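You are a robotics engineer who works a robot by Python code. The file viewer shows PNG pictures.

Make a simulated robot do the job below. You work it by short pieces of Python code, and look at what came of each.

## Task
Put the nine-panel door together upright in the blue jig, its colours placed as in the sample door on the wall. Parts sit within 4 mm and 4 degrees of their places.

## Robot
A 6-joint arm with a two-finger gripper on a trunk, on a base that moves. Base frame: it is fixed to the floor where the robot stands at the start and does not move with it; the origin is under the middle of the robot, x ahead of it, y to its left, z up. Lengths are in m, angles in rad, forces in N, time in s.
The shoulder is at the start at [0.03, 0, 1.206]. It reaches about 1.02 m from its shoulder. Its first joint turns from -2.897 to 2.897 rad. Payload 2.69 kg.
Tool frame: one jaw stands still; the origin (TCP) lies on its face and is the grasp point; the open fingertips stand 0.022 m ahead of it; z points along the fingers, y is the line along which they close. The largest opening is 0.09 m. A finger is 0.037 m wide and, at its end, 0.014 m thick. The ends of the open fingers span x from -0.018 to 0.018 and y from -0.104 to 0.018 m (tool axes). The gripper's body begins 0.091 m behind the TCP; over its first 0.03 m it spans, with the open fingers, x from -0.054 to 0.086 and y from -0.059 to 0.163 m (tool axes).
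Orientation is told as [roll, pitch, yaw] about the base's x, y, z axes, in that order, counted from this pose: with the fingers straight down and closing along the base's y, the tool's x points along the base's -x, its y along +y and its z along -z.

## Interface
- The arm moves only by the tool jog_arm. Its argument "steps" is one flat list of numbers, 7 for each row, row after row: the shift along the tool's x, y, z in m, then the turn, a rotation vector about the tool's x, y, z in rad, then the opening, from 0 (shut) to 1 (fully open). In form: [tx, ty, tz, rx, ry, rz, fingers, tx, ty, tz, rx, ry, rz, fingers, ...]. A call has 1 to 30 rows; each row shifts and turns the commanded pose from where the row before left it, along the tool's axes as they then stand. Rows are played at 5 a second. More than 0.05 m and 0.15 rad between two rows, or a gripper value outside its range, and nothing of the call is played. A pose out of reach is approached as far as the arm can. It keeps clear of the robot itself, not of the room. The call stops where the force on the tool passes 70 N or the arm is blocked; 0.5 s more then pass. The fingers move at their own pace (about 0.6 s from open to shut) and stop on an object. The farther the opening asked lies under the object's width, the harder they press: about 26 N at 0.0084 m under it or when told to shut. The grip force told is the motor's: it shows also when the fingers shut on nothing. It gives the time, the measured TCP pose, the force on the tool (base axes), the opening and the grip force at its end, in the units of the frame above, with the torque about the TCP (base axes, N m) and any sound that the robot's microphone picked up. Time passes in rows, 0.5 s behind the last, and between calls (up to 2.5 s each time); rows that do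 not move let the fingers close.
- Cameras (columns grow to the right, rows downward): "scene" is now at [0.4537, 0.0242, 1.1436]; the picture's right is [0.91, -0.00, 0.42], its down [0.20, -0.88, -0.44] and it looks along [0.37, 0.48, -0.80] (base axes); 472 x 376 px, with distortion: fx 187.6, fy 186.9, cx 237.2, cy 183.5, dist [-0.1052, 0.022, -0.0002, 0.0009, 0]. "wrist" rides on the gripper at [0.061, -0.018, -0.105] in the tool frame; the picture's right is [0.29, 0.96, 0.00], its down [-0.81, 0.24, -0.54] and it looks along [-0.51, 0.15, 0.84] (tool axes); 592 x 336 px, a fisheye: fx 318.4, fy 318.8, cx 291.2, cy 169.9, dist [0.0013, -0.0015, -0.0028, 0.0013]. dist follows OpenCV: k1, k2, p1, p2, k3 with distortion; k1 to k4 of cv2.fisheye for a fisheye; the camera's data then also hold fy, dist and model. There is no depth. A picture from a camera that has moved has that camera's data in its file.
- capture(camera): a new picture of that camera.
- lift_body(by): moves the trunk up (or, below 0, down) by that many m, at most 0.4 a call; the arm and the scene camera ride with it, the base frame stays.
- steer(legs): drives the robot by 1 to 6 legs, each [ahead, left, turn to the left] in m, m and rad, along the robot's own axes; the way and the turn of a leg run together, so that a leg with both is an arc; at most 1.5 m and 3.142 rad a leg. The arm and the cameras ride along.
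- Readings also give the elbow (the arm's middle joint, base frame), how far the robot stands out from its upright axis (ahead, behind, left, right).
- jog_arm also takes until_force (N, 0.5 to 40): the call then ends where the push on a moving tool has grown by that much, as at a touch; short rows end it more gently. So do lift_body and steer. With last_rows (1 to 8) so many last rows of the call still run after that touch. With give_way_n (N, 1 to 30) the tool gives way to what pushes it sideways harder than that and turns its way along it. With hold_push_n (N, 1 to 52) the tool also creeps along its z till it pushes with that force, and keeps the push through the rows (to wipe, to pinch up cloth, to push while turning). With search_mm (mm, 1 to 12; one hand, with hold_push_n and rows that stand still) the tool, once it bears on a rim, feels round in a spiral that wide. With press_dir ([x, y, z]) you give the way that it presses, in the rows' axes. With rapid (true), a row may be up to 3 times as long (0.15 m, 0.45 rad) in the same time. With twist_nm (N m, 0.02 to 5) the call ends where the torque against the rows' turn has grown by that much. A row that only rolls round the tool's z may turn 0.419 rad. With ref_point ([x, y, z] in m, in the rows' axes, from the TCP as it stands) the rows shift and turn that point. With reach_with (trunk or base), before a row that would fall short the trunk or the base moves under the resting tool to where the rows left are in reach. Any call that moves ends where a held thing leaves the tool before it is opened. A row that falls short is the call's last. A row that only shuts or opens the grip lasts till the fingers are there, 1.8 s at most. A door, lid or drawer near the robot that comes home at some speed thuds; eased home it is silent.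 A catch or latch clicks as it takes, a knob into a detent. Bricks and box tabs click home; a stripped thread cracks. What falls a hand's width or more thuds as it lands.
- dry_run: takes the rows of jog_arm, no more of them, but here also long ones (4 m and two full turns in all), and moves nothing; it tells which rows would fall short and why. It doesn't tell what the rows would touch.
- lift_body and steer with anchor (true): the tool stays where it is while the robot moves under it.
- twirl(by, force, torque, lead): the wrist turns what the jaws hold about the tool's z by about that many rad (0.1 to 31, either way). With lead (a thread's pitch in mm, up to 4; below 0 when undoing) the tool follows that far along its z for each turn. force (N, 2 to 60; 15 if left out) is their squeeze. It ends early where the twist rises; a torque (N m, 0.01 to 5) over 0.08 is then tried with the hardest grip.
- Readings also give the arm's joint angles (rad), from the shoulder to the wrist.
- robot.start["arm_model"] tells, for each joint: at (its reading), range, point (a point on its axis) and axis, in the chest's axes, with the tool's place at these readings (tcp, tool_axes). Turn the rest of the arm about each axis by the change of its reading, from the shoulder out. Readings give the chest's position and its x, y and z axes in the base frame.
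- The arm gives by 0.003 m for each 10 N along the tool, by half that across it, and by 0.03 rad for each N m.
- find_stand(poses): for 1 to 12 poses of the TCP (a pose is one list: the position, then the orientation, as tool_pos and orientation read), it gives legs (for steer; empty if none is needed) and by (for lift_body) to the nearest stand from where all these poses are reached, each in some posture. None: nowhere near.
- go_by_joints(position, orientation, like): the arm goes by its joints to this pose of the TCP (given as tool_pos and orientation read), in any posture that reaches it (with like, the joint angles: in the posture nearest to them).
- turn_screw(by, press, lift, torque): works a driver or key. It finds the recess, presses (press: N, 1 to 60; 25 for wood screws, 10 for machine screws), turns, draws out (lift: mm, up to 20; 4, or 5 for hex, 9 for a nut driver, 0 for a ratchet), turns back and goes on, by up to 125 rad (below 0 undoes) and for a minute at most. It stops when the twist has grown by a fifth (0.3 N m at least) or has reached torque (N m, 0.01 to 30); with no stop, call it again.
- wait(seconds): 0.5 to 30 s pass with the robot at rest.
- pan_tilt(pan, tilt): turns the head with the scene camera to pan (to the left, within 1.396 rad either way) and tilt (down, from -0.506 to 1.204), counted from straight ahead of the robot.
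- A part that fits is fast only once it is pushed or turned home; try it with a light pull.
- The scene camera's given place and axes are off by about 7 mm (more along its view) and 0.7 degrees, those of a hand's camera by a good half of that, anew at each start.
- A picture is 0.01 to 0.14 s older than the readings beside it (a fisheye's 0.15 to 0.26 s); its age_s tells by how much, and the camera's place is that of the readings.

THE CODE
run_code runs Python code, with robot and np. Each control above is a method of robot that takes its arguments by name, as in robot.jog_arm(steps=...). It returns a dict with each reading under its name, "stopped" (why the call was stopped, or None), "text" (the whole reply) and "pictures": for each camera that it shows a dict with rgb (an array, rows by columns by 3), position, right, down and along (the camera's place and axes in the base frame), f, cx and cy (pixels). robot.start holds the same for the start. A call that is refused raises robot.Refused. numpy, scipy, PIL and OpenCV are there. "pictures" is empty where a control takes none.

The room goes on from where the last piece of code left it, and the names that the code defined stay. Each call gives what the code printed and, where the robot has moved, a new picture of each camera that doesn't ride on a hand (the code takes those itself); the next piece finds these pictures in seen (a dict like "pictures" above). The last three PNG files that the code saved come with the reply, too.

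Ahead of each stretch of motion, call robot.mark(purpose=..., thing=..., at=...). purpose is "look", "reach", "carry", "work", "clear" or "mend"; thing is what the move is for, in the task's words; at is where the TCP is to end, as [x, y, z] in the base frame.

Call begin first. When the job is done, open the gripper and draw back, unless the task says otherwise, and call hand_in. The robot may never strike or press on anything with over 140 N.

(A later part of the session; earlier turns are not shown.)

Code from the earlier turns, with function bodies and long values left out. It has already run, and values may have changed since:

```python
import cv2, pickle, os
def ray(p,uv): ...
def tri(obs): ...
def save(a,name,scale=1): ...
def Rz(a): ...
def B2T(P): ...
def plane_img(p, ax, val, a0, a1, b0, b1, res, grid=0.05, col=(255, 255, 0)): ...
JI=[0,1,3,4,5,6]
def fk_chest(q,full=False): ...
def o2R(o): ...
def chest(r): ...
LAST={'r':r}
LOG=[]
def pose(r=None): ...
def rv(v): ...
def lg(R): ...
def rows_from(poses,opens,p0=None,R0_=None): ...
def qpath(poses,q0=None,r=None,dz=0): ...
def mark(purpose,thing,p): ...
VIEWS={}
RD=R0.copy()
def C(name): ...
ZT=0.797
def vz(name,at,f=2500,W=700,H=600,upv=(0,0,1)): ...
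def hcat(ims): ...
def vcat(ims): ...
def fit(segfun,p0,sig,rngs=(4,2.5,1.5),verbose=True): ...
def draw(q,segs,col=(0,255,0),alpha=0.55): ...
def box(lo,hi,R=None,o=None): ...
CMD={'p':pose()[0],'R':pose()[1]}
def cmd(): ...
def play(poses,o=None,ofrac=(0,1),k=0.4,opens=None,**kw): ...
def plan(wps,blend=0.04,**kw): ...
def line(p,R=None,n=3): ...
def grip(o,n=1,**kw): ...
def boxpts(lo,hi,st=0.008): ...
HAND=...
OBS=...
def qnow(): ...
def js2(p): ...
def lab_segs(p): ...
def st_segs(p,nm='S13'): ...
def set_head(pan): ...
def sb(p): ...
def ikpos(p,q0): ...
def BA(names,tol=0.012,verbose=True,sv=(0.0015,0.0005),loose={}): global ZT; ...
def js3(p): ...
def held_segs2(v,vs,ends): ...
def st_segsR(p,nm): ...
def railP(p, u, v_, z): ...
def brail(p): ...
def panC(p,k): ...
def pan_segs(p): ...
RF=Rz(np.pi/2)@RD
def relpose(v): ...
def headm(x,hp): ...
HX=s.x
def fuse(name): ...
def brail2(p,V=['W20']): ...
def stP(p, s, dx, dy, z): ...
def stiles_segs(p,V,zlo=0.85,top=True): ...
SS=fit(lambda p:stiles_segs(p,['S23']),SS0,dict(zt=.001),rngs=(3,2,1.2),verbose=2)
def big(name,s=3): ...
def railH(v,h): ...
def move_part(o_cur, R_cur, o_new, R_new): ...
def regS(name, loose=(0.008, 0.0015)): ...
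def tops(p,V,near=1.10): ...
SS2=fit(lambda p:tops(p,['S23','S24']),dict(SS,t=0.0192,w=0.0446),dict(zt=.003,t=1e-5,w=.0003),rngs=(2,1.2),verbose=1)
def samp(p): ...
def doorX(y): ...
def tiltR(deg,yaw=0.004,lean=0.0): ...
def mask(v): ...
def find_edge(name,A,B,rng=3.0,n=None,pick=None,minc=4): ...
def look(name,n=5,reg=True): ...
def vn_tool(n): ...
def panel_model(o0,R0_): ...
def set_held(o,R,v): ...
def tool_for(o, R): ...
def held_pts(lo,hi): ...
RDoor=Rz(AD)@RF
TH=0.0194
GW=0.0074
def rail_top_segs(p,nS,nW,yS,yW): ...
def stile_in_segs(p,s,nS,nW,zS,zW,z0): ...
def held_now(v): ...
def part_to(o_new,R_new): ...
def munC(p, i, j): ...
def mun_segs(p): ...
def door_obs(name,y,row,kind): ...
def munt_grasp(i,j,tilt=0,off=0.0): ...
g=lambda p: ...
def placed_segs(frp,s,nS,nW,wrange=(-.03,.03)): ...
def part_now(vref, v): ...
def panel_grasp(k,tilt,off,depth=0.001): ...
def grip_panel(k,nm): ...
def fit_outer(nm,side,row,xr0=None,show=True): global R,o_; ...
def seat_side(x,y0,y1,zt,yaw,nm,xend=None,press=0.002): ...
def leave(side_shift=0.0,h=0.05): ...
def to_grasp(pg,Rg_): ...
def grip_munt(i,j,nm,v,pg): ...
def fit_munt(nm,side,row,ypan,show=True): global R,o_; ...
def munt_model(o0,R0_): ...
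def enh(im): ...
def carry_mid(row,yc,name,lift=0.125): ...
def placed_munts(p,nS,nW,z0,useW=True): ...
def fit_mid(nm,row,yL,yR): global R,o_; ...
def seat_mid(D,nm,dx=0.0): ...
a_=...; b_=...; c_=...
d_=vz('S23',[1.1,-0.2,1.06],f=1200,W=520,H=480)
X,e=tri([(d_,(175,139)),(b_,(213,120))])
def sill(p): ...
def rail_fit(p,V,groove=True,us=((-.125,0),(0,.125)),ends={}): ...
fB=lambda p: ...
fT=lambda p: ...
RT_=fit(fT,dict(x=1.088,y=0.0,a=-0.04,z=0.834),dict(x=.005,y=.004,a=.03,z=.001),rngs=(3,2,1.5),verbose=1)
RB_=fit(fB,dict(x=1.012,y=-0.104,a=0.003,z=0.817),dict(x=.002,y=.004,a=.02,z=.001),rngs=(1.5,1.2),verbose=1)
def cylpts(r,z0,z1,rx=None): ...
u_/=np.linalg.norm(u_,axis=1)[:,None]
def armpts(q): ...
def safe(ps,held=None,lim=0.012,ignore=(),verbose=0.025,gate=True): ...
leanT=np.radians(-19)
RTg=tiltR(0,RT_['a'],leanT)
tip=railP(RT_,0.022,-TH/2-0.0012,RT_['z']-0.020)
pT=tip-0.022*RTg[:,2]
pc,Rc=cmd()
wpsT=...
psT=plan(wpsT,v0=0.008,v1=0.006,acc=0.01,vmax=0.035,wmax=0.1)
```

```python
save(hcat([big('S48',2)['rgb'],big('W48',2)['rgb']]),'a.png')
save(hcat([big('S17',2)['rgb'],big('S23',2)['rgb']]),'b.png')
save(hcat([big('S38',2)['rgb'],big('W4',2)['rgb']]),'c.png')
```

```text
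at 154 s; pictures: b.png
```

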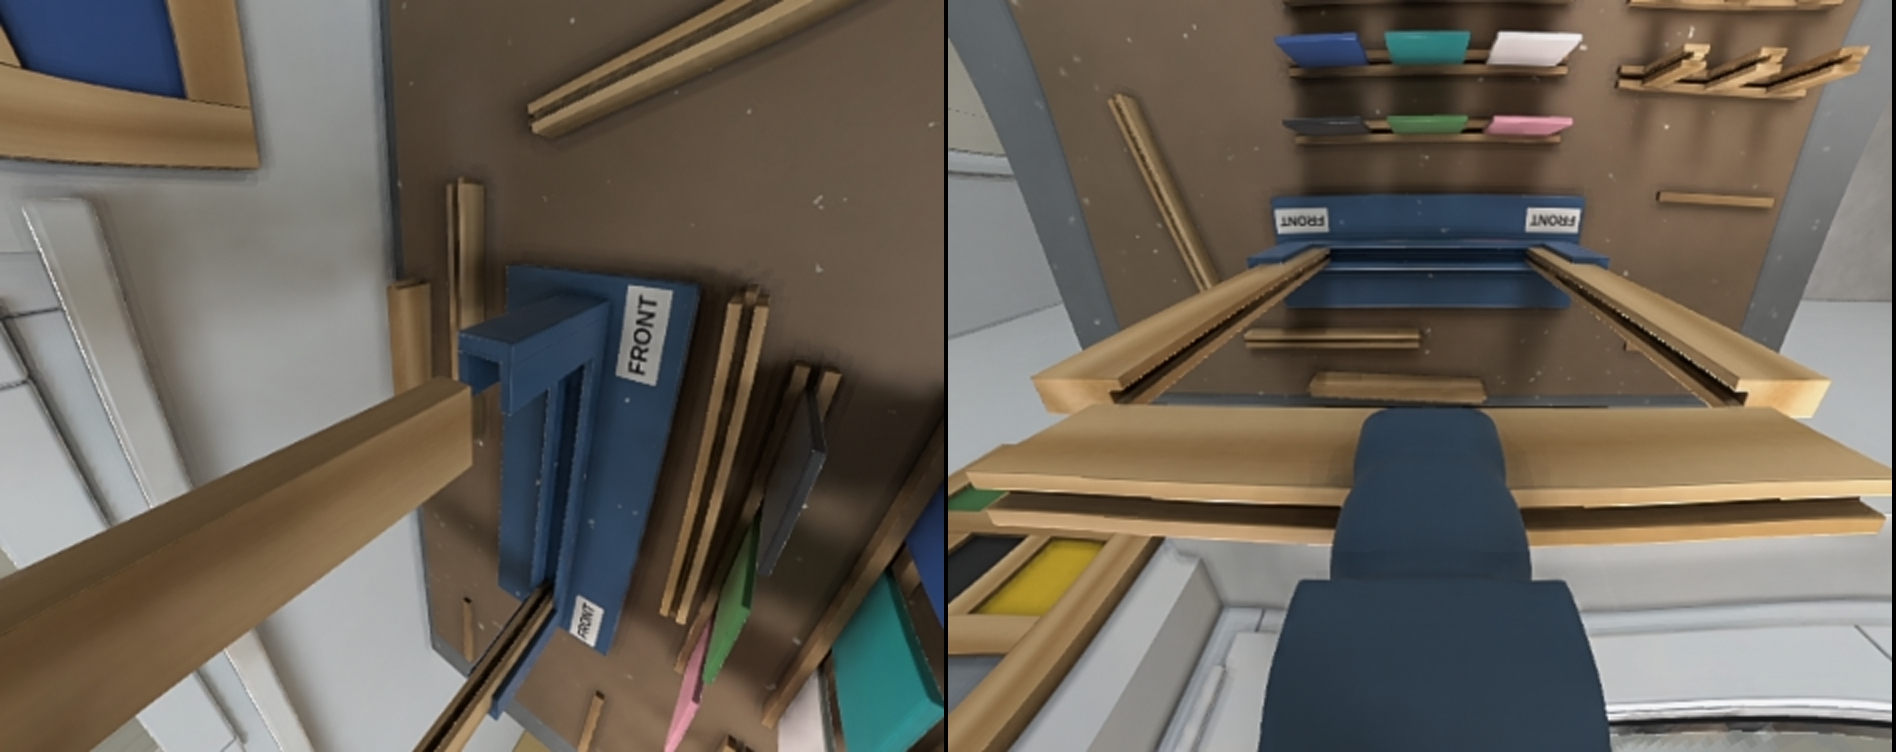

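View a.png

```text
The path a.png is not an absolute path, it should start with `/`. Maybe you meant /a.png?
```

```python
save(vcat([hcat([big('S48',2)['rgb'],big('W48',2)['rgb'][:,150:1100]]),hcat([big('S38',2)['rgb'],big('W4',2)['rgb'][:,150:1100]])]),'d.png')
import os; print(os.getcwd())
```

```text
/workdir/runs/start0
at 154 s; pictures: d.png
```

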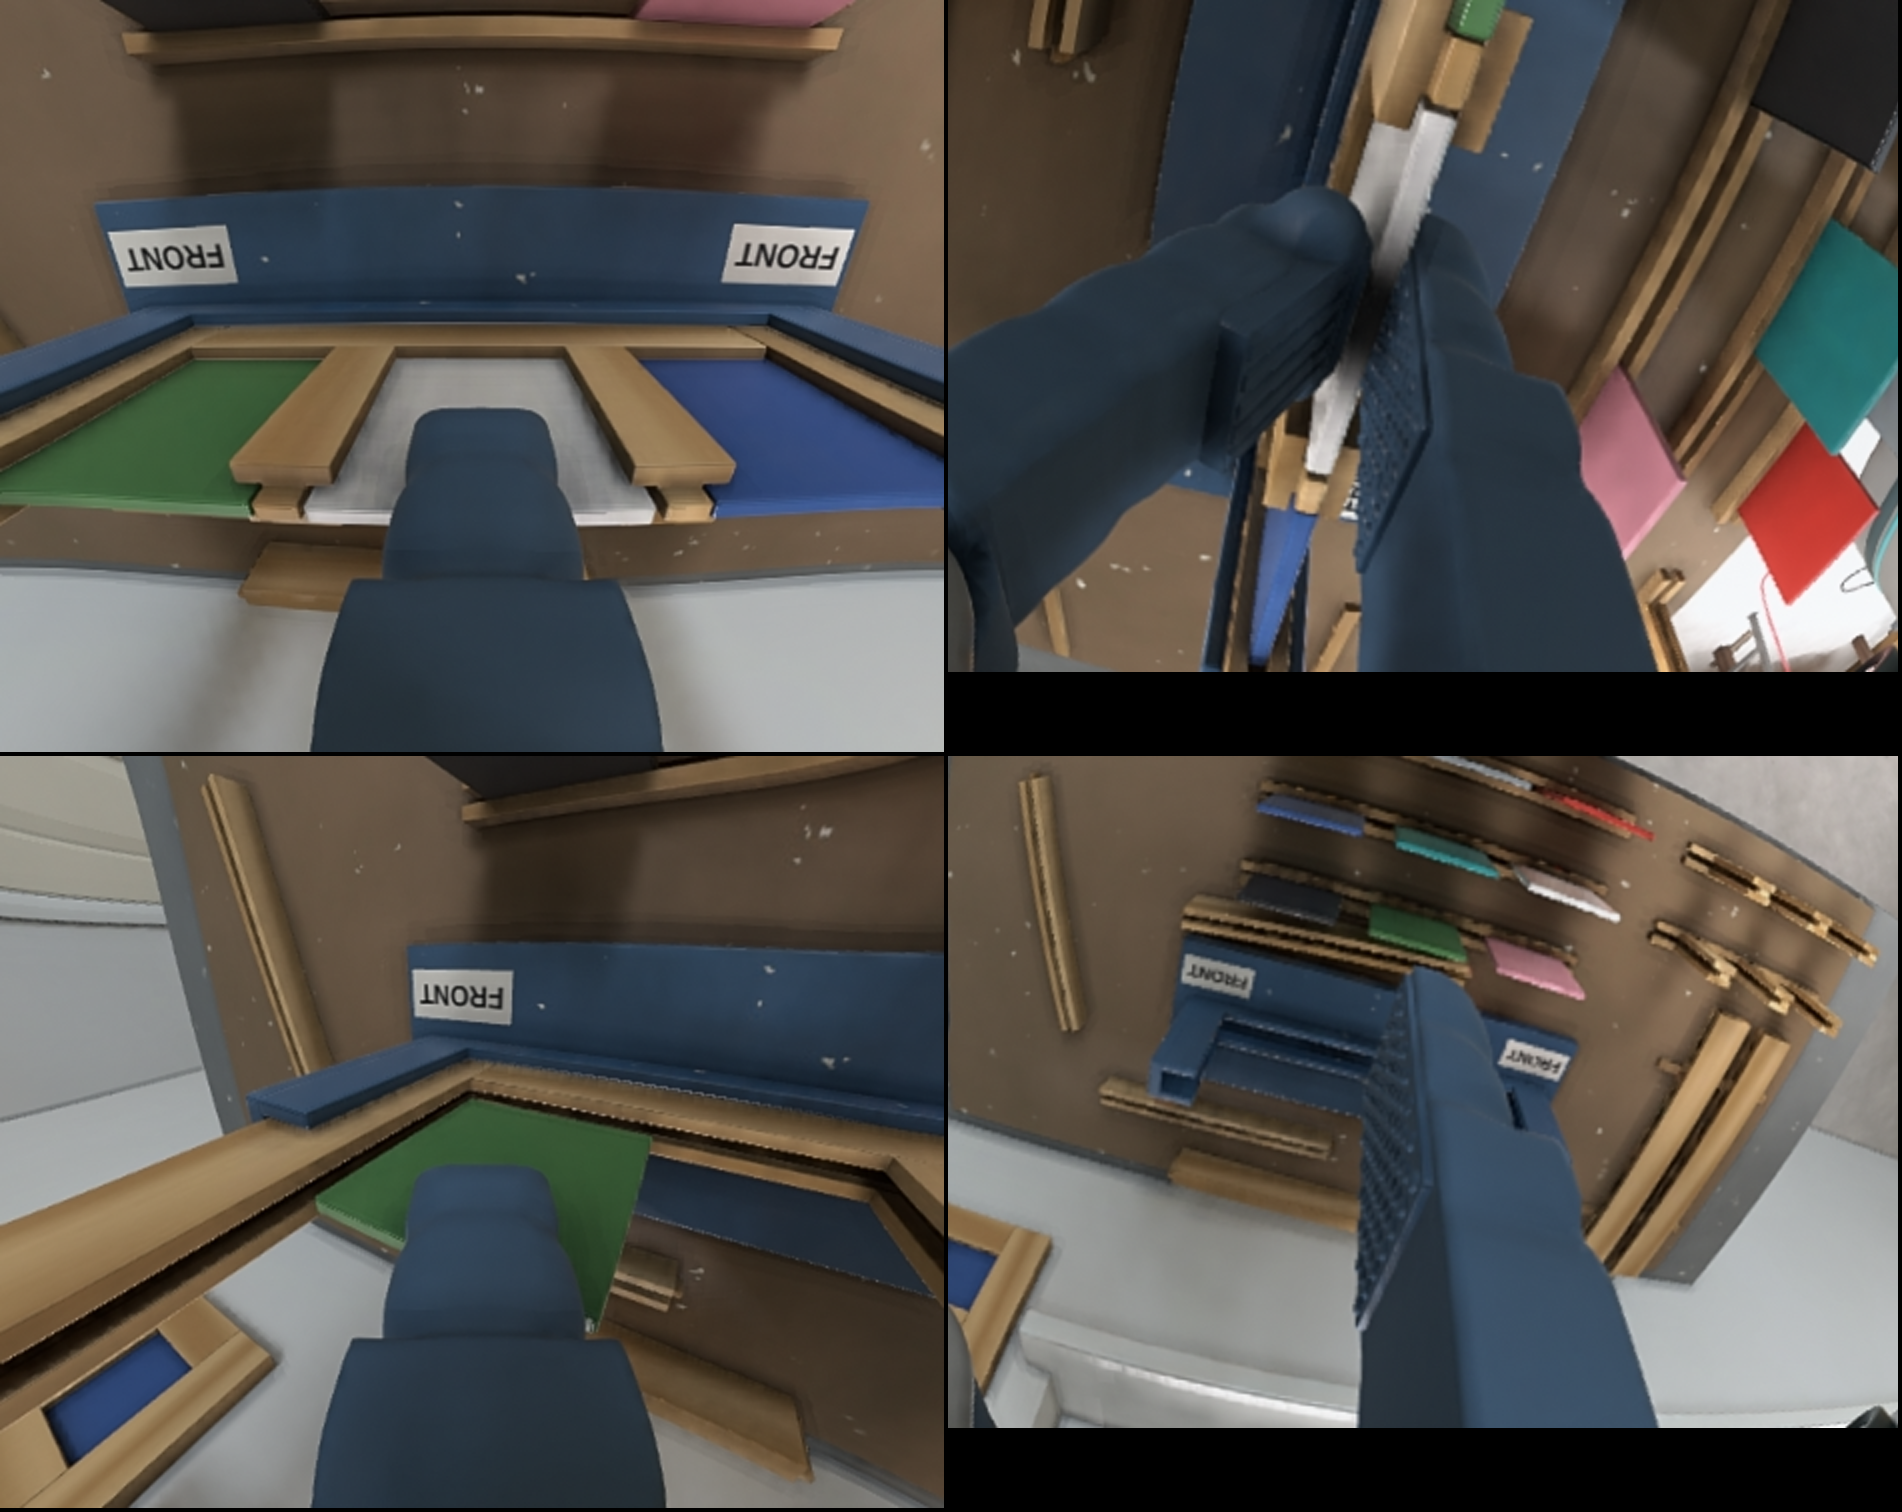

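```python
print(headm(HX,[0,0.45]))
print(robot.start['head pan, tilt'])
seenk=set()
for r in [robot.start]+LOG:
    p,R=np.array(r['tool_pos']),o2R(r['orientation']); x,y,h=r['robot x, y, heading']; Rr=Rz(h)
    pl=Rr.T@(p-[x,y,0]); Rl=Rr.T@R
    so=r['stands out']
    P=np.vstack([HAND[k] for k in HAND])@Rl.T+pl
    key=tuple(np.round(np.r_[pl,Rl[:,1]],1))
    if key in seenk: continue
    seenk.add(key)
    print(r['time'],'hd',r['head pan, tilt'],'tcp',pl.round(3),'ahead in tool',Rl[0].round(2),'so-tcp %.3f model %.3f'%(so[0]-pl[0],P[:,0].max()-pl[0]),'| left %.3f m %.3f right %.3f m %.3f'%(so[2],P[:,1].max(),so[3],-P[:,1].min()))
```

```text
(array([ 0.    ,  0.0698, -0.0639]), array([[-1.    ,  0.    ,  0.    ],
       [ 0.    , -0.9004, -0.435 ],
       [ 0.    , -0.435 ,  0.9004]]))
[-0.435, -0.499]
0.0 hd [-0.435, -0.499] tcp [ 0.423 -0.136  1.048] ahead in tool [-1. -0. -0.] so-tcp 0.070 model 0.064 | left 0.270 m -0.016 right 0.270 m 0.195
15.6 hd [-0.002, 0.497] tcp [0.635 0.179 0.996] ahead in tool [-1.  0. -0.] so-tcp 0.054 model 0.064 | left 0.295 m 0.301 right 0.270 m -0.120
17.6 hd [-0.002, 0.497] tcp [0.699 0.313 0.856] ahead in tool [-1. -0.  0.] so-tcp 0.055 model 0.063 | left 0.427 m 0.433 right 0.270 m -0.253
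19.5 hd [-0.002, 0.497] tcp [0.699 0.311 0.818] ahead in tool [-1.   -0.01  0.  ] so-tcp 0.057 model 0.064 | left 0.426 m 0.432 right 0.270 m -0.252
26.7 hd [-0.002, 0.497] tcp [0.655 0.098 1.161] ahead in tool [-0.   -0.01  1.  ] so-tcp 0.019 model 0.022 | left 0.270 m 0.217 right 0.270 m -0.037
35.4 hd [0.901, 0.398] tcp [0.656 0.101 1.005] ahead in tool [ 0.   -0.01  1.  ] so-tcp 0.018 model 0.022 | left 0.270 m 0.220 right 0.270 m -0.039
42.2 hd [0.901, 0.398] tcp [0.686 0.385 0.858] ahead in tool [-1.   -0.01 -0.  ] so-tcp 0.058 model 0.065 | left 0.501 m 0.505 right 0.270 m -0.325
43.3 hd [0.901, 0.398] tcp [0.688 0.382 0.819] ahead in tool [-1.   -0.01 -0.  ] so-tcp 0.057 model 0.065 | left 0.497 m 0.502 right 0.270 m -0.322
52.3 hd [0.901, 0.398] tcp [ 0.656 -0.247  1.159] ahead in tool [-0.    0.01  1.  ] so-tcp 0.018 model 0.022 | left 0.270 m -0.189 right 0.364 m 0.369
61.5 hd [-0.901, 0.398] tcp [ 0.657 -0.249  1.008] ahead in tool [-0.01  0.01  1.  ] so-tcp 0.018 model 0.022 | left 0.270 m -0.190 right 0.366 m 0.370
66.2 hd [-0.901, 0.398] tcp [ 0.588 -0.247  1.089] ahead in tool [-0.04  0.18  0.98] so-tcp 0.021 model 0.025 | left 0.270 m -0.192 right 0.399 m 0.413
72.9 hd [-0.901, 0.398] tcp [ 0.541 -0.147  0.925] ahead in tool [ 0.05 -1.    0.  ] so-tcp 0.056 model 0.060 | left 0.270 m -0.082 right 0.270 m 0.234
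77.4 hd [-0.901, 0.398] tcp [ 0.545 -0.147  0.841] ahead in tool [ 0.05 -1.   -0.05] so-tcp 0.064 model 0.067 | left 0.270 m -0.081 right 0.270 m 0.233
81.9 hd [-0.901, 0.398] tcp [ 0.654 -0.074  1.263] ahead in tool [ 0.01 -1.    0.  ] so-tcp 0.057 model 0.059 | left 0.270 m -0.009 right 0.270 m 0.159
84.6 hd [0.0, 0.45] tcp [ 0.66  -0.074  1.249] ahead in tool [ 0.01 -0.99 -0.11] so-tcp 0.072 model 0.078 | left 0.270 m -0.010 right 0.270 m 0.160
92.0 hd [0.0, 0.45] tcp [ 0.659 -0.072  0.889] ahead in tool [ 0.01 -0.99 -0.1 ] so-tcp 0.074 model 0.076 | left 0.270 m -0.006 right 0.270 m 0.157
97.6 hd [0.0, 0.45] tcp [ 0.439 -0.197  0.923] ahead in tool [ 0.01 -1.   -0.  ] so-tcp 0.055 model 0.059 | left 0.270 m -0.171 right 0.344 m 0.343
102.9 hd [0.0, 0.45] tcp [ 0.663 -0.001  0.955] ahead in tool [ 0.   -1.   -0.01] so-tcp 0.058 model 0.060 | left 0.270 m 0.026 right 0.270 m 0.145
104.6 hd [0.0, 0.45] tcp [0.666 0.012 0.939] ahead in tool [ 0.   -1.   -0.02] so-tcp 0.062 model 0.063 | left 0.270 m 0.039 right 0.270 m 0.132
110.1 hd [0.0, 0.45] tcp [0.439 0.193 0.877] ahead in tool [ 0.   -1.    0.01] so-tcp 0.056 model 0.059 | left 0.270 m 0.259 right 0.270 m -0.108
120.8 hd [0.0, 0.45] tcp [ 0.513 -0.06   0.882] ahead in tool [ 0. -1.  0.] so-tcp 0.057 model 0.059 | left 0.270 m 0.118 right 0.270 m 0.092
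124.1 hd [0.0, 0.45] tcp [ 0.666 -0.141  0.956] ahead in tool [ 0.01 -1.   -0.01] so-tcp 0.059 model 0.061 | left 0.270 m 0.036 right 0.270 m 0.174
126.1 hd [0.0, 0.45] tcp [ 0.668 -0.15   0.939] ahead in tool [ 0.01 -1.   -0.02] so-tcp 0.060 model 0.062 | left 0.270 m 0.026 right 0.270 m 0.183
133.5 hd [0.0, 0.45] tcp [0.437 0.274 0.879] ahead in tool [ 0.   -1.    0.01] so-tcp 0.056 model 0.059 | left 0.395 m 0.396 right 0.270 m -0.213
138.5 hd [0.0, 0.45] tcp [ 0.659 -0.109  0.947] ahead in tool [ 0.01 -1.   -0.01] so-tcp 0.057 model 0.060 | left 0.270 m 0.012 right 0.270 m 0.171
145.1 hd [0.0, 0.45] tcp [0.438 0.035 0.881] ahead in tool [ 0.01 -1.   -0.  ] so-tcp 0.057 model 0.060 | left 0.270 m 0.099 right 0.270 m 0.051
at 154 s; pictures: none, as the robot has not moved
```

```python
pc,Rc=cmd()
OBS_bak=dict(OBS)
wpsT=[(pc+[-0.003,0,0.008],Rc,0.004),(pc+[-0.002,0,0.05],Rc,0.02),(np.array([0.985,0.03,0.985]),wpsT[2][1],0.04),(pT+[-0.028,0.003,0.098],RTg,0.025),(pT+[-0.008,0,0.036],RTg)]
psT=plan(wpsT,v0=0.008)
Q=safe(psT,ignore=['fing/Dwhite','fing/Dm0R','fing/Dm0L'],gate=False,verbose=0.04)
sv=dict(CMD); CMD['p'],CMD['R']=psT[-1]
safe(line(pT,n=5),gate=False,verbose=0.04)
CMD.update(sv)
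print(robot.dry_run(steps=rows_from(psT,[0.3]*len(psT),*cmd()))['text'])
```

```text
rows 9 ik 0.0000 q [ 0.12  1.26  0.86  0.04  0.69 -1.68] clear: fing/Dwhite 0@0, head/Dm0R 15@8, fing/Dm0R 16@0, fing/railT 16@8, head/Dm0L 19@8, head/Dgreen 20@8, fing/Dm0L 21@0, head/Dwhite 22@8, body/sill 23@6, fing/sill 26@6, head/Dblue 29@7, wrist/sill 34@8, fing/Dgreen 36@0, fing/Dblue 39@0, fing/wall 40@8
rows 5 ik 0.0000 q [ 0.12  1.36  0.76  0.04  0.7  -1.67] clear: fing/railT 0@2, head/Dm0R 10@4, head/Dm0L 15@4, head/Dgreen 15@4, head/Dwhite 18@4, fing/table 19@4, body/sill 25@0, head/Dblue 25@4, fing/wall 32@4, wrist/sill 34@0, fing/railB 38@4, head/rail0 40@4
every row is in reach
at 154 s; pictures: scene
```

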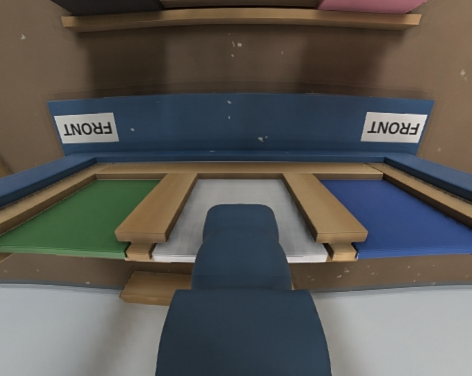

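```python
mark('clear','white panel',pc+[-0.002,0,0.05])
grip(0.2)
mark('reach','top rail',pT)
psT=plan(wpsT,v0=0.008,vmax=0.032,acc=0.010)
safe(psT,ignore=['fing/Dwhite'],lim=0.012)
r=play(psT,o=0.38,ofrac=(0.35,0.8))
S,W=look('49',5)
regS('S49',(0.001,0.0005))
segs=rail_fit(RT_,[[],[]],groove=False)+box([-.13,-TH/2,ZT],[.13,TH/2,RT_['z']],Rz(np.pi/2+RT_['a']),np.array([RT_['x'],RT_['y'],0]))
save(hcat([draw(big('S49',2),segs)['rgb'],draw(big('W49',2),segs)['rgb'][:,150:1100]]),'a.png')
```

```text
t 155.3 P [0.8875 0.035  0.9384] rpy° [ 1.95 -0.17 90.39] F [ 0.6 -0.3 -0.1] M [-0.02 -0.01  0.02] open 0.0182 g 0.1 q [ 0.12  0.87  1.43  0.    0.86 -1.69] err° [-0.    0.11  0.  ]  ['mean force: [-0.35, 0.0, 0.12]']
   dP mm [-0.3  0.2 -0.1]
rows 11 ik 0.0000 q [ 0.12  1.26  0.87  0.04  0.69 -1.68] clear: fing/Dwhite 0@0, head/Dm0R 15@10, fing/Dm0R 16@0, fing/railT 16@10, head/Dm0L 19@10, head/Dgreen 20@10, fing/Dm0L 21@0, head/Dwhite 22@10, body/sill 24@8
t 159.1 P [1.0638 0.0184 0.8699] rpy° [-18.85   0.23  87.52] F [-0.4 -1.3  1. ] M [ 0.04  0.02 -0.01] open 0.0341 g 0.1 q [ 0.12  1.24  0.89  0.03  0.68 -1.67] err° [-0.22  0.16  0.03]  
   dP mm [-2.8  2.2 -0.3]
fused [1.0651 0.0187 0.8694] vs cmd [-0.4  1.6 -0.6] [-0.13  0.08  0.03]
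reg S49 0 [-0.2  0.7 -0.2] [ 0.7 -1.7  0.5]
at 159 s; pictures: scene, a.png
```

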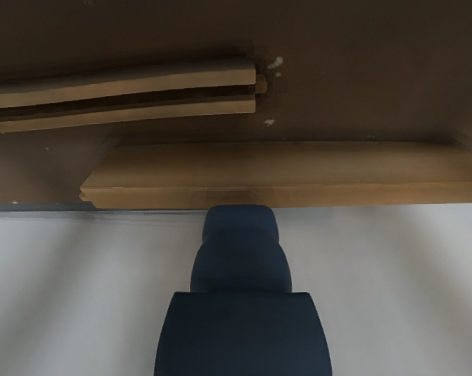

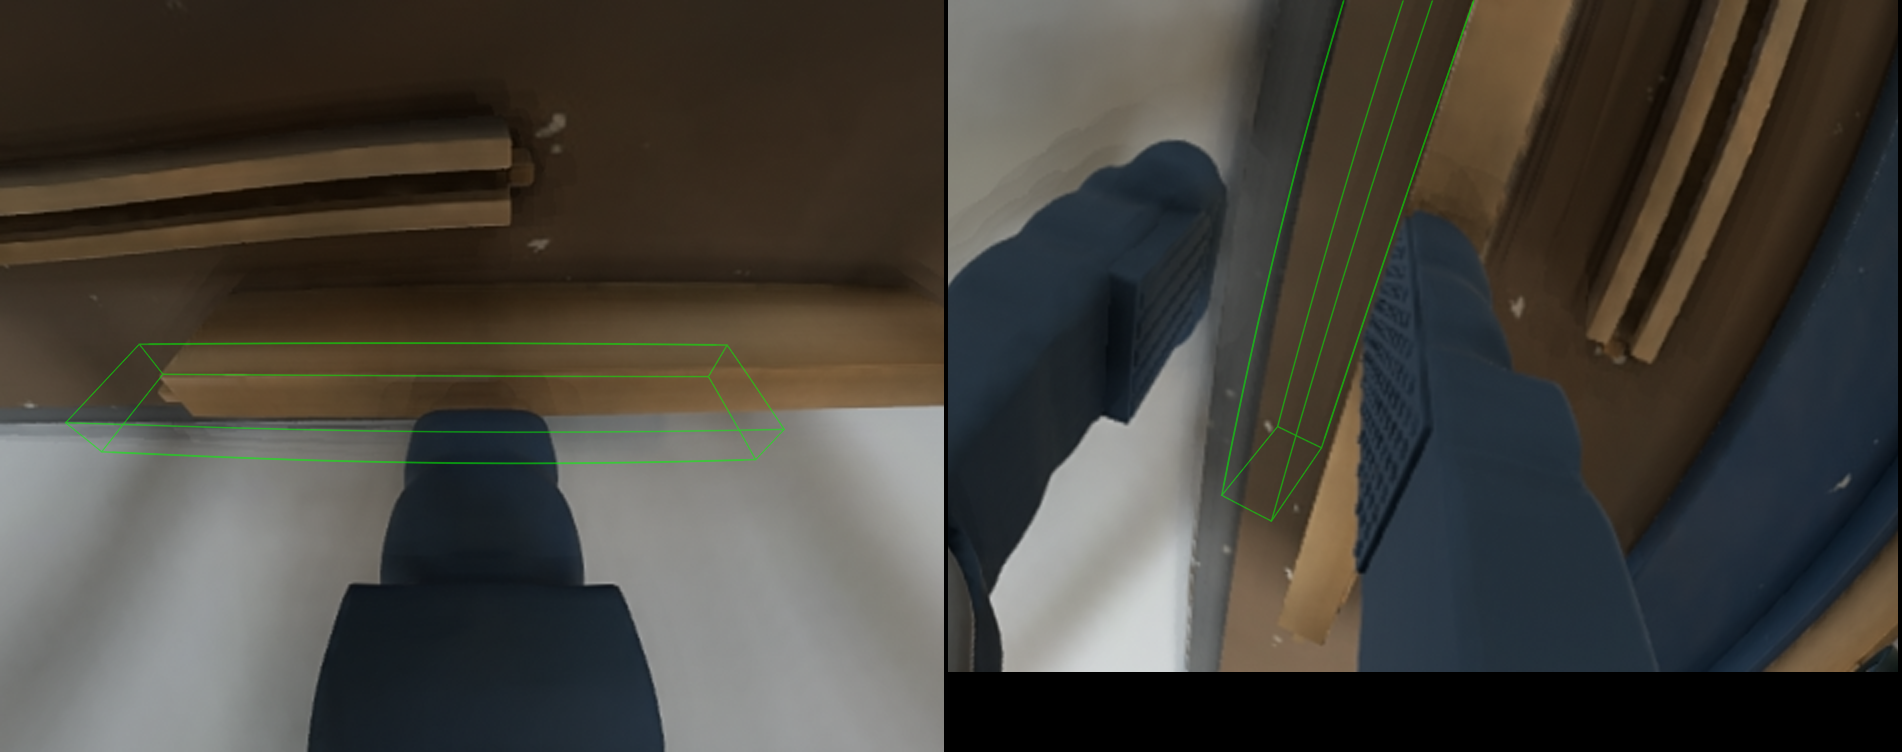

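```python
cS,cW=C('S49'),C('W49')
def op(c,uv,z): 
    d=ray(c,np.array(uv,float))[0]; p=c['position']; return B2T(p+d*(z-p[2])/d[2])
for nme,uv,z in (('top R front',(165,376),.834),('top R back',(192,416),.834),('bot R front',(238,287),.789),('bot L front',(898,283),.789),('top front mid',(600,373),.834),('top back mid',(600,415),.834),('bot front mid',(600,283),.789),('B top L front',(510,138),.817),('B top L back',(510,224),.817)):
    print(nme,op(cS,np.array(uv)/2,z))
for nme,uv,z in (('top L back',(1279,627),.834),('top L front',(1327,645),.834),('back edge',(1440,100),.834),('B L back',(1587,335),.817),('B L front',(1650,362),.817)):
    print(nme,op(cW,(np.array(uv)-[948-150,0])/2,z))
save(hcat([enh(big('S49',3)['rgb'])[250:750],enh(big('W49',3)['rgb'])[:,600:1250]]),'a.png')
```

```text
top R front [ 1.0531 -0.0752  0.834 ]
top R back [ 1.0724 -0.0781  0.834 ]
bot R front [ 1.051 -0.072  0.789]
bot L front [1.0575 0.1821 0.789 ]
top front mid [1.0566 0.0524 0.834 ]
top back mid [1.0754 0.056  0.834 ]
bot front mid [1.0561 0.0629 0.789 ]
B top L front [1.0015 0.0279 0.817 ]
B top L back [1.0208 0.0281 0.817 ]
top L back [1.075  0.1826 0.834 ]
top L front [1.0546 0.1798 0.834 ]
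back edge [ 1.0723 -0.02    0.834 ]
B L back [1.0201 0.0269 0.817 ]
B L front [1.0011 0.0271 0.817 ]
at 159 s; pictures: none, as the robot has not moved
```

```python
def railT_segs(p,nS='S49',nW='W49'):
    P=lambda u,v_,z:railP(p,u,v_,z); t=TH/2; z=p['z']; o=[]
    for a,b in ((-.125,-.07),(-.02,.06)): o+=[(P(a,-t,z),P(b,-t,z),[nS]),(P(a,t,z),P(b,t,z),[nS])]
    o.append((P(-.1,-t,ZT),P(.1,-t,ZT),[nS]))
    o+=[(P(-.1,t,z),P(-.06,t,z),[nW]),(P(.05,t,z),P(.125,t,z),[nW]),(P(.13,-t+.002,z),P(.13,t-.002,z),[nW]),(P(.10,-t,z),P(.125,-t,z),[nW]),(P(-.13,-t,z-.003),P(-.13,-t,ZT+.015),[nS])]
    return o
RT_old=RT_
RT_=fit(railT_segs,dict(x=1.0645,y=0.053,a=-0.02,z=0.834),dict(x=.003,y=.004,a=.02,z=.001),verbose=2)
def rbox(p,h): return box([-.13,-TH/2,ZT],[.13,TH/2,p['z']],Rz(np.pi/2+p['a']),np.array([p['x'],p['y'],0]))
segs=rbox(RT_,0)+rbox(RB_,0)
save(vcat([hcat([draw(big('S49',2),segs)['rgb'],draw(big('W49',2),segs)['rgb'][:,150:1100]]),hcat([draw(big('S23',2),segs)['rgb'],draw(big('S38',2),segs)['rgb']])]),'a.png')
```

```text
x=1.0638(0.1)  y=0.0537(0.3)  a=-0.0190(0.7)  z=0.8352(0.1)
0S49:0.3/8 | 1S49:1.3/4 | 2S49:0.3/11 | 3S49:-0.3/10 | 4S49:1.3/1 | 5W49:-0.1/8 | 6W49:0.2/6 | 8W49:-0.0/1 | 9S49:0.0/2
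at 159 s; pictures: a.png
```

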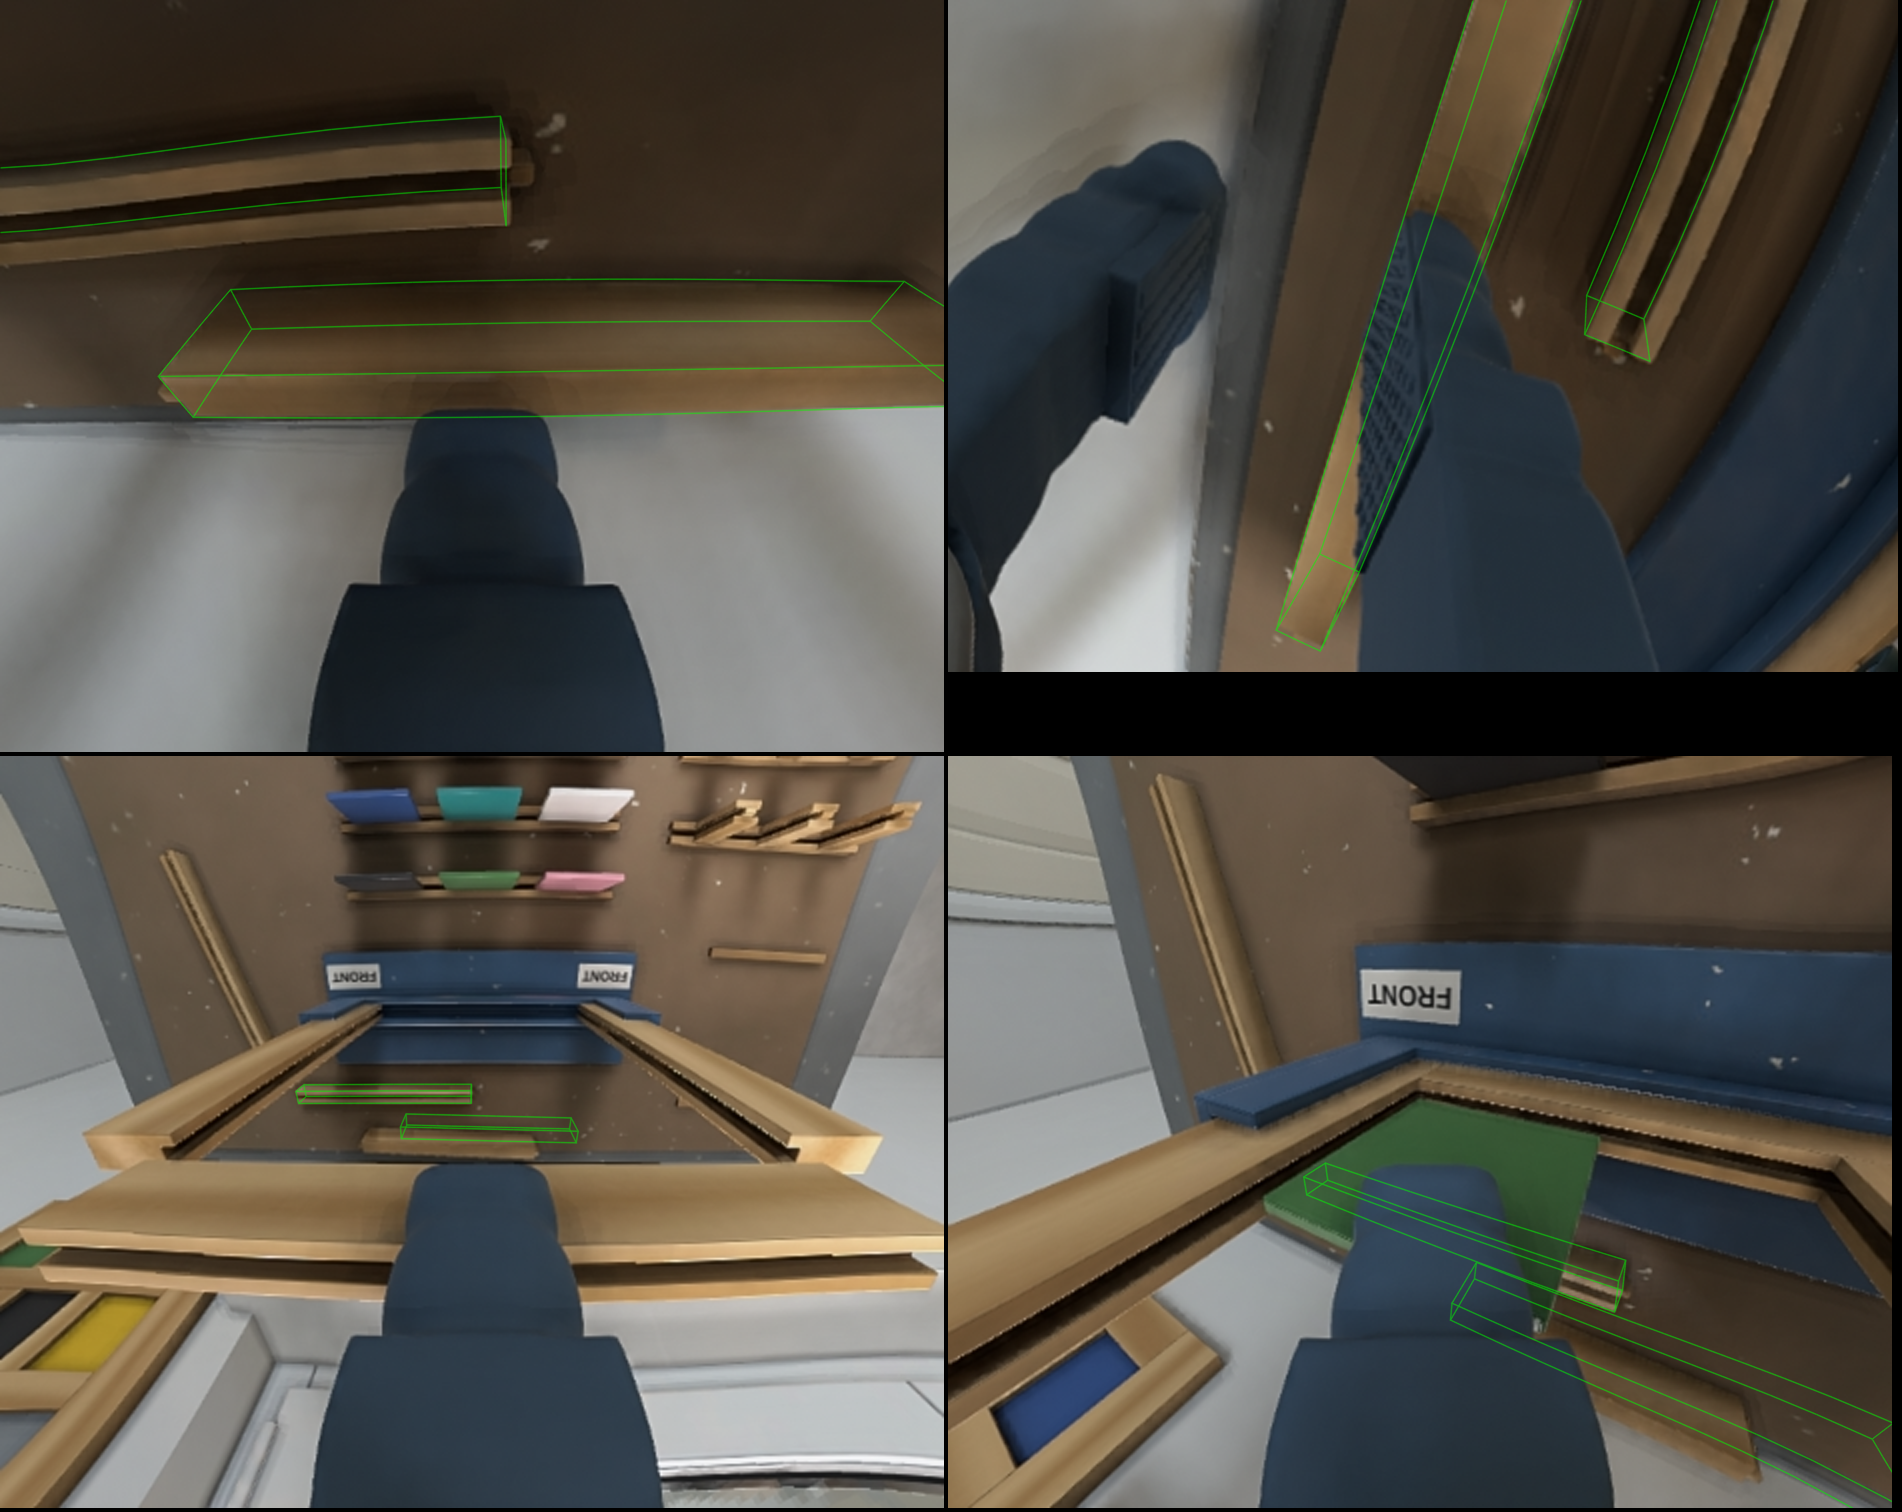

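```python
ims=[]
for n in ('S38','S40','S43','S45','S46','S47','S48','W48'):
    q=draw(draw(big(n,1.3),rbox(RT_,0),(0,255,0)),rbox(RT_old,0),(255,0,0))['rgb'][:,:620].copy(); cv2.putText(q,n,(5,25),0,0.9,(255,255,0),2); ims.append(q)
save(vcat([hcat(ims[:3]),hcat(ims[3:6]),hcat(ims[6:])]),'a.png')
print(LOG[-1]['text'])
```

```text
time: 159.1
tool_pos: [0.975, 0.4258, 0.8699]
orientation: [-0.329, 0.004, 1.922]
wrist_force: [0.1, -1.4, 1.0]
wrist_torque: [0.03, 0.03, -0.01]
opening: 0.0341
grip_force: 0.1
joint angles: [0.119, 1.243, 0.0, 0.892, 0.033, 0.675, -1.67]
elbow: [0.5759, 0.3092, 1.2666]
joints allow a turn about the tool's z of: [4.538, -1.222]
trunk travel left (down, up): [-0.24, 0.3]
robot x, y, heading: [0.1618, 0.1879, 0.393]
stands out: [0.895, 0.27, 0.27, 0.27]
chest position: [0.1701, 0.1898, 1.1704]
chest axes: [[0.9228, 0.3852, -0.0045], [-0.3852, 0.9229, 0.0005], [0.0043, 0.0013, 1.0]]
head pan, tilt: [0.0, 0.45]
at 159 s; pictures: a.png
```

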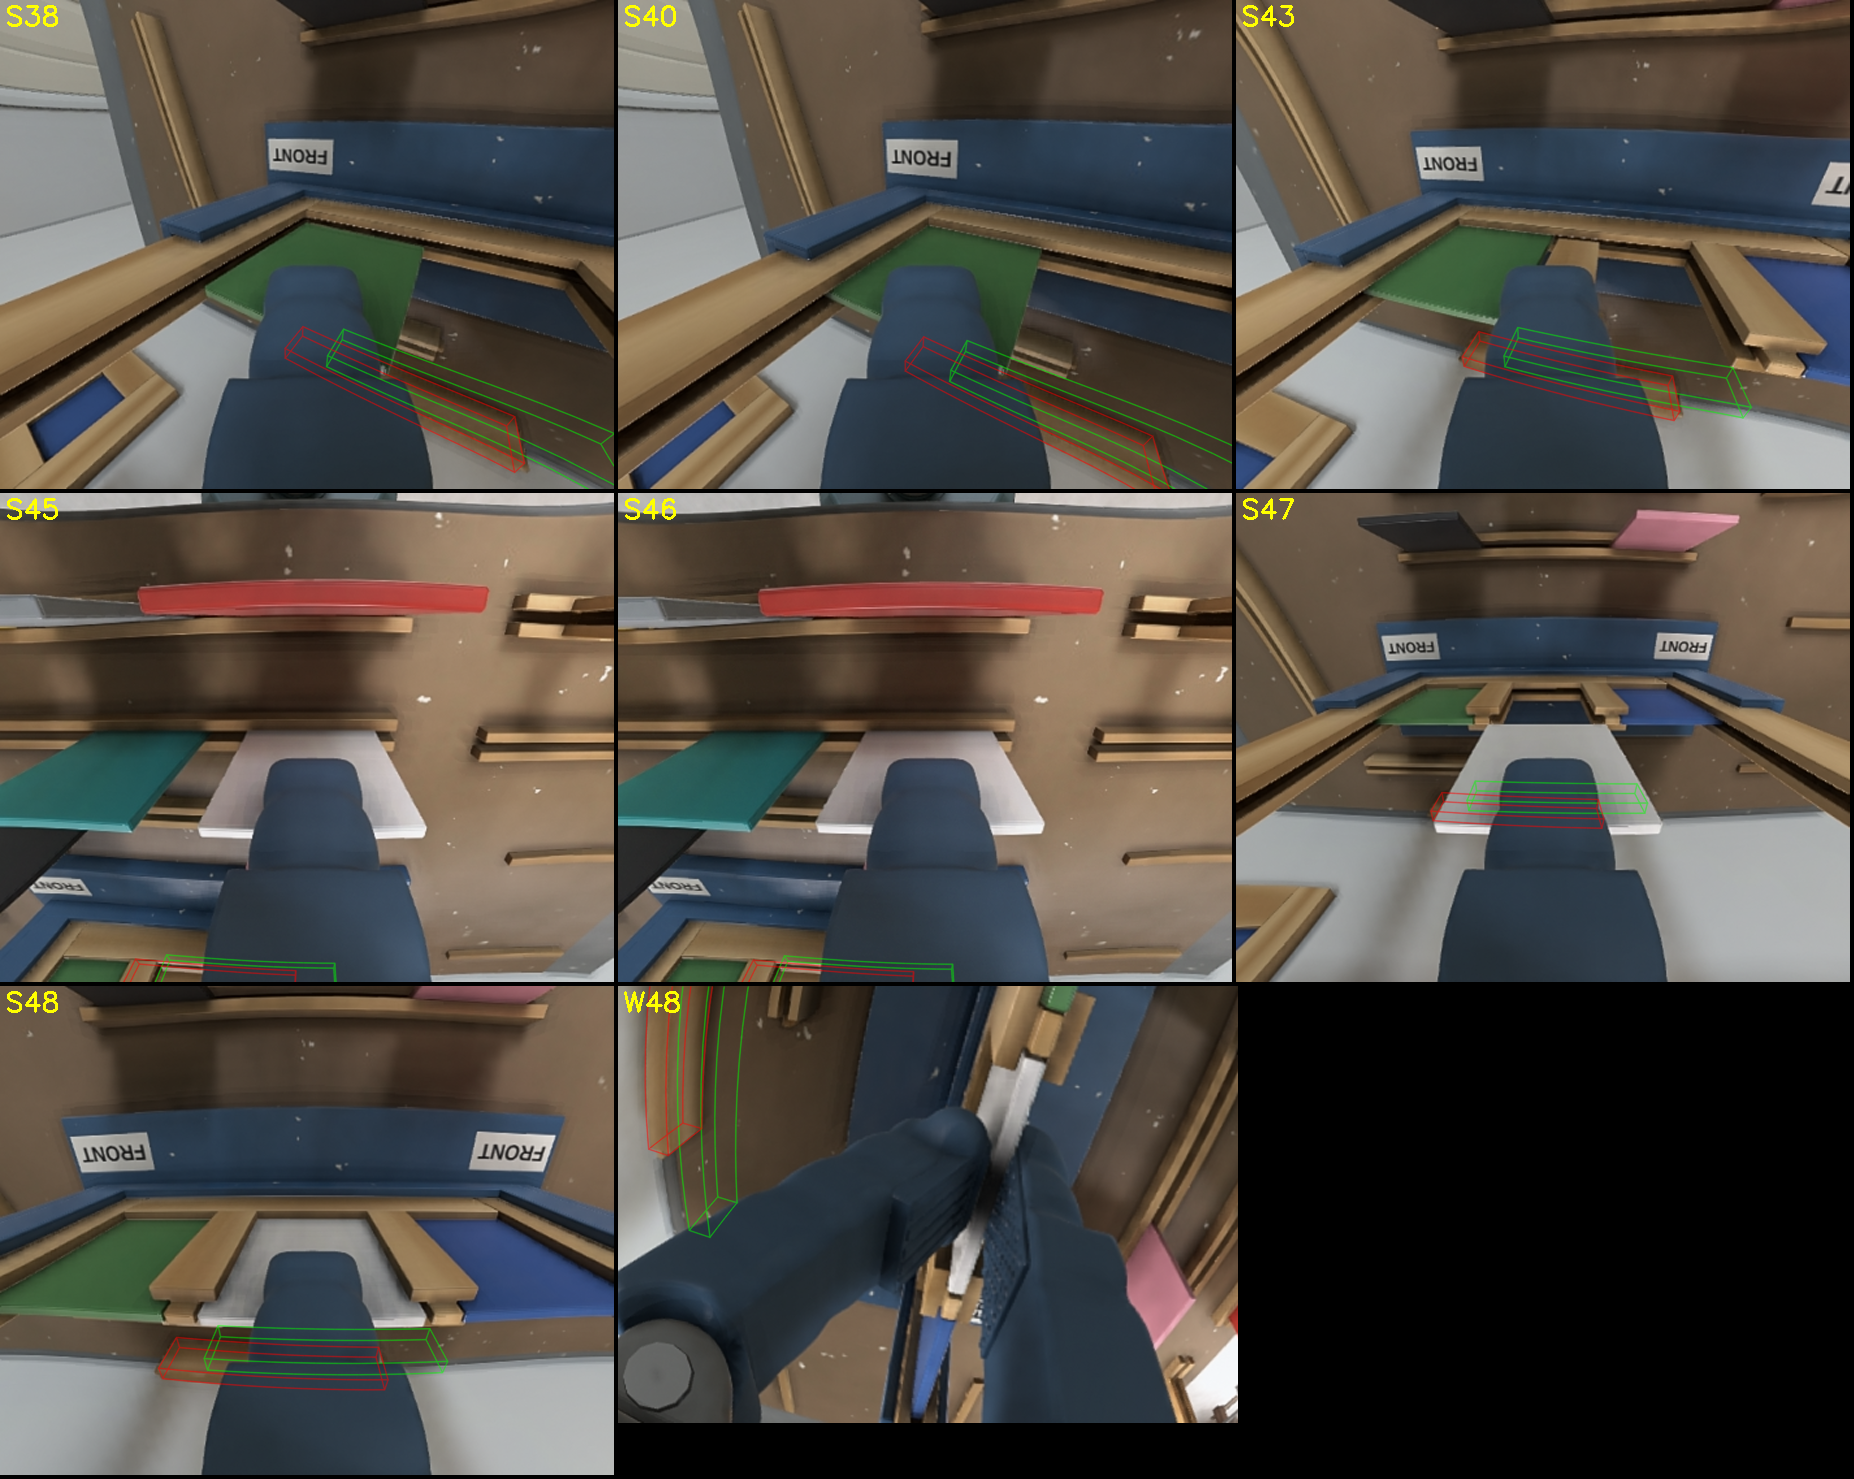

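```python
OBS['railT']=([1.052,-0.084,0.79],[1.076,0.191,0.8355])
sv=dict(CMD)
for ld in (-7,-8,-9,-10):
    Rg=tiltR(0,RT_['a'],np.radians(ld)); tip=railP(RT_,0,-TH/2-0.0008,RT_['z']-0.022); p=tip-0.022*Rg[:,2]
    ps=plan([(p+[-0.004,0,0.036],Rg,0.01),(p+[-0.0035,0,0.01],Rg,0.005),(p,Rg)],vmax=0.02)
    print(ld,p); safe(ps,gate=False,verbose=0.03)
```

```text
-7 [1.0506 0.054  0.835 ]
rows 5 ik 0.0000 q [ 0.07  1.44  0.54  0.01  1.04 -1.63] clear: fing/railT 0@4, fing/railB 12@4, body/sill 13@2, head/Dm0R 15@0, head/Dm0L 17@3, wrist/sill 18@4, head/Dgreen 20@0, arm/sill 21@4, head/Dwhite 21@0, fing/table 22@4, head/Dblue 24@3
-8 [1.0503 0.054  0.835 ]
rows 5 ik 0.0000 q [ 0.07  1.41  0.6   0.01  0.99 -1.63] clear: fing/railT 0@4, fing/railB 12@3, head/Dm0R 13@3, head/Dm0L 15@3, body/sill 15@2, head/Dgreen 19@0, head/Dwhite 20@3, head/Dblue 22@3, fing/table 22@4, wrist/sill 22@4, arm/sill 26@4
-9 [1.0499 0.054  0.8349]
rows 5 ik 0.0000 q [ 0.07  1.39  0.65  0.01  0.94 -1.63] clear: fing/railT 0@4, head/Dm0R 11@3, fing/railB 12@3, head/Dm0L 12@3, head/Dwhite 17@3, body/sill 18@2, head/Dblue 19@3, head/Dgreen 19@0, fing/table 22@4, wrist/sill 26@2
-10 [1.0495 0.054  0.8349]
rows 5 ik 0.0000 q [ 0.08  1.37  0.7   0.01  0.9  -1.63] clear: fing/railT 0@4, head/Dm0R 8@3, head/Dm0L 10@3, fing/railB 12@3, head/Dwhite 15@3, head/Dblue 17@3, head/Dgreen 19@0, body/sill 20@2, fing/table 21@4, wrist/sill 29@2
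at 159 s; pictures: none, as the robot has not moved
```

```python
RTg=tiltR(0,RT_['a'],np.radians(-8)); tip=railP(RT_,0,-TH/2-0.0008,RT_['z']-0.022); pT=tip-0.022*RTg[:,2]
ps=plan([(pT+[-0.003,0,0.033],RTg)],vmax=0.016,wmax=0.05,v0=0.008,v1=0.006)
safe(ps,lim=0.009)
mark('reach','top rail',pT)
r=play(ps)
S,W=look('50',5)
RT_=fit(lambda p:railT_segs(p,'S50','W50'),RT_,dict(x=.003,y=.002,a=.02,z=.001),verbose=2)
segs=rbox(RT_,0)+rbox(RB_,0)
save(hcat([draw(big('S50',2),segs)['rgb'],draw(big('W50',2),segs)['rgb'][:,150:1100]]),'a.png')
```

```text
rows 5 ik 0.0000 q [ 0.07  1.33  0.68  0.01  0.99 -1.63] clear: fing/railT 8@0, body/sill 12@4, head/Dm0R 14@0, head/Dm0L 18@0, head/Dgreen 19@0, wrist/sill 21@4, head/Dwhite 21@0, head/Dblue 25@4
Traceback (most recent call last):
  File "code100", line 3, in <module>
    safe(ps,lim=0.009)
    ~~~~^^^^^^^^^^^^^^
  File "code84", line 34, in safe
    if gate: assert not bad and E.max()<0.002,('unsafe',bad,E.max())
                    ^^^^^^^^^^^^^^^^^^^^^^^^^
AssertionError: ('unsafe', [('fing', 'railT')], np.float64(1.9381492400245775e-06))
at 159 s; pictures: none, as the robot has not moved
```

```python
pc,Rc=cmd(); ph=pT+[-0.003,0,0.032]
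ps=plan([((pc+ph)/2+[0,0,0.004],Rc@rv(lg(Rc.T@RTg)/2),0.01),(ph,RTg)],vmax=0.016,wmax=0.05,v0=0.008,v1=0.006)
safe(ps,lim=0.009,ignore=['fing/railT'])
mark('reach','top rail',pT)
r=play(ps)
S,W=look('50',5)
RT_=fit(lambda p:railT_segs(p,'S50','W50'),RT_,dict(x=.003,y=.002,a=.02,z=.001),verbose=2)
segs=rbox(RT_,0)+rbox(RB_,0)
save(hcat([draw(big('S50',2),segs)['rgb'],draw(big('W50',2),segs)['rgb'][:,150:1100]]),'a.png')
```

```text
rows 5 ik 0.0000 q [ 0.07  1.33  0.68  0.01  0.99 -1.63] clear: fing/railT 9@0, body/sill 13@4, head/Dm0R 14@0, head/Dm0L 18@4, head/Dgreen 19@0, wrist/sill 21@4, head/Dwhite 21@0, head/Dblue 24@4
t 160.6 P [1.0475 0.0549 0.8675] rpy° [-7.96  0.17 88.73] F [-0.4 -0.3 -0.1] M [-0.    0.02 -0.02] open 0.0341 g 0.1 q [ 0.07  1.32  0.71  0.    0.97 -1.62] err° [-0.17  0.04 -0.19]  
   dP mm [0.3 0.9 0.5]
fused [1.0477 0.0551 0.8673] vs cmd [0.4 0.8 0.1] [-0.09  0.02 -0.04]
x=1.0659(0.1)  y=0.0519(0.3)  a=-0.0215(0.9)  z=0.8342(0.1)
0S50:-0.1/7 | 1S50:-0.0/6 | 2S50:0.1/4 | 3S50:1.1/3 | 4S50:0.4/6 | 6W50:-0.0/8 | 7W50:-0.1/1 | 8W50:-0.2/1 | 9S50:-0.1/2
at 161 s; pictures: scene, a.png
```

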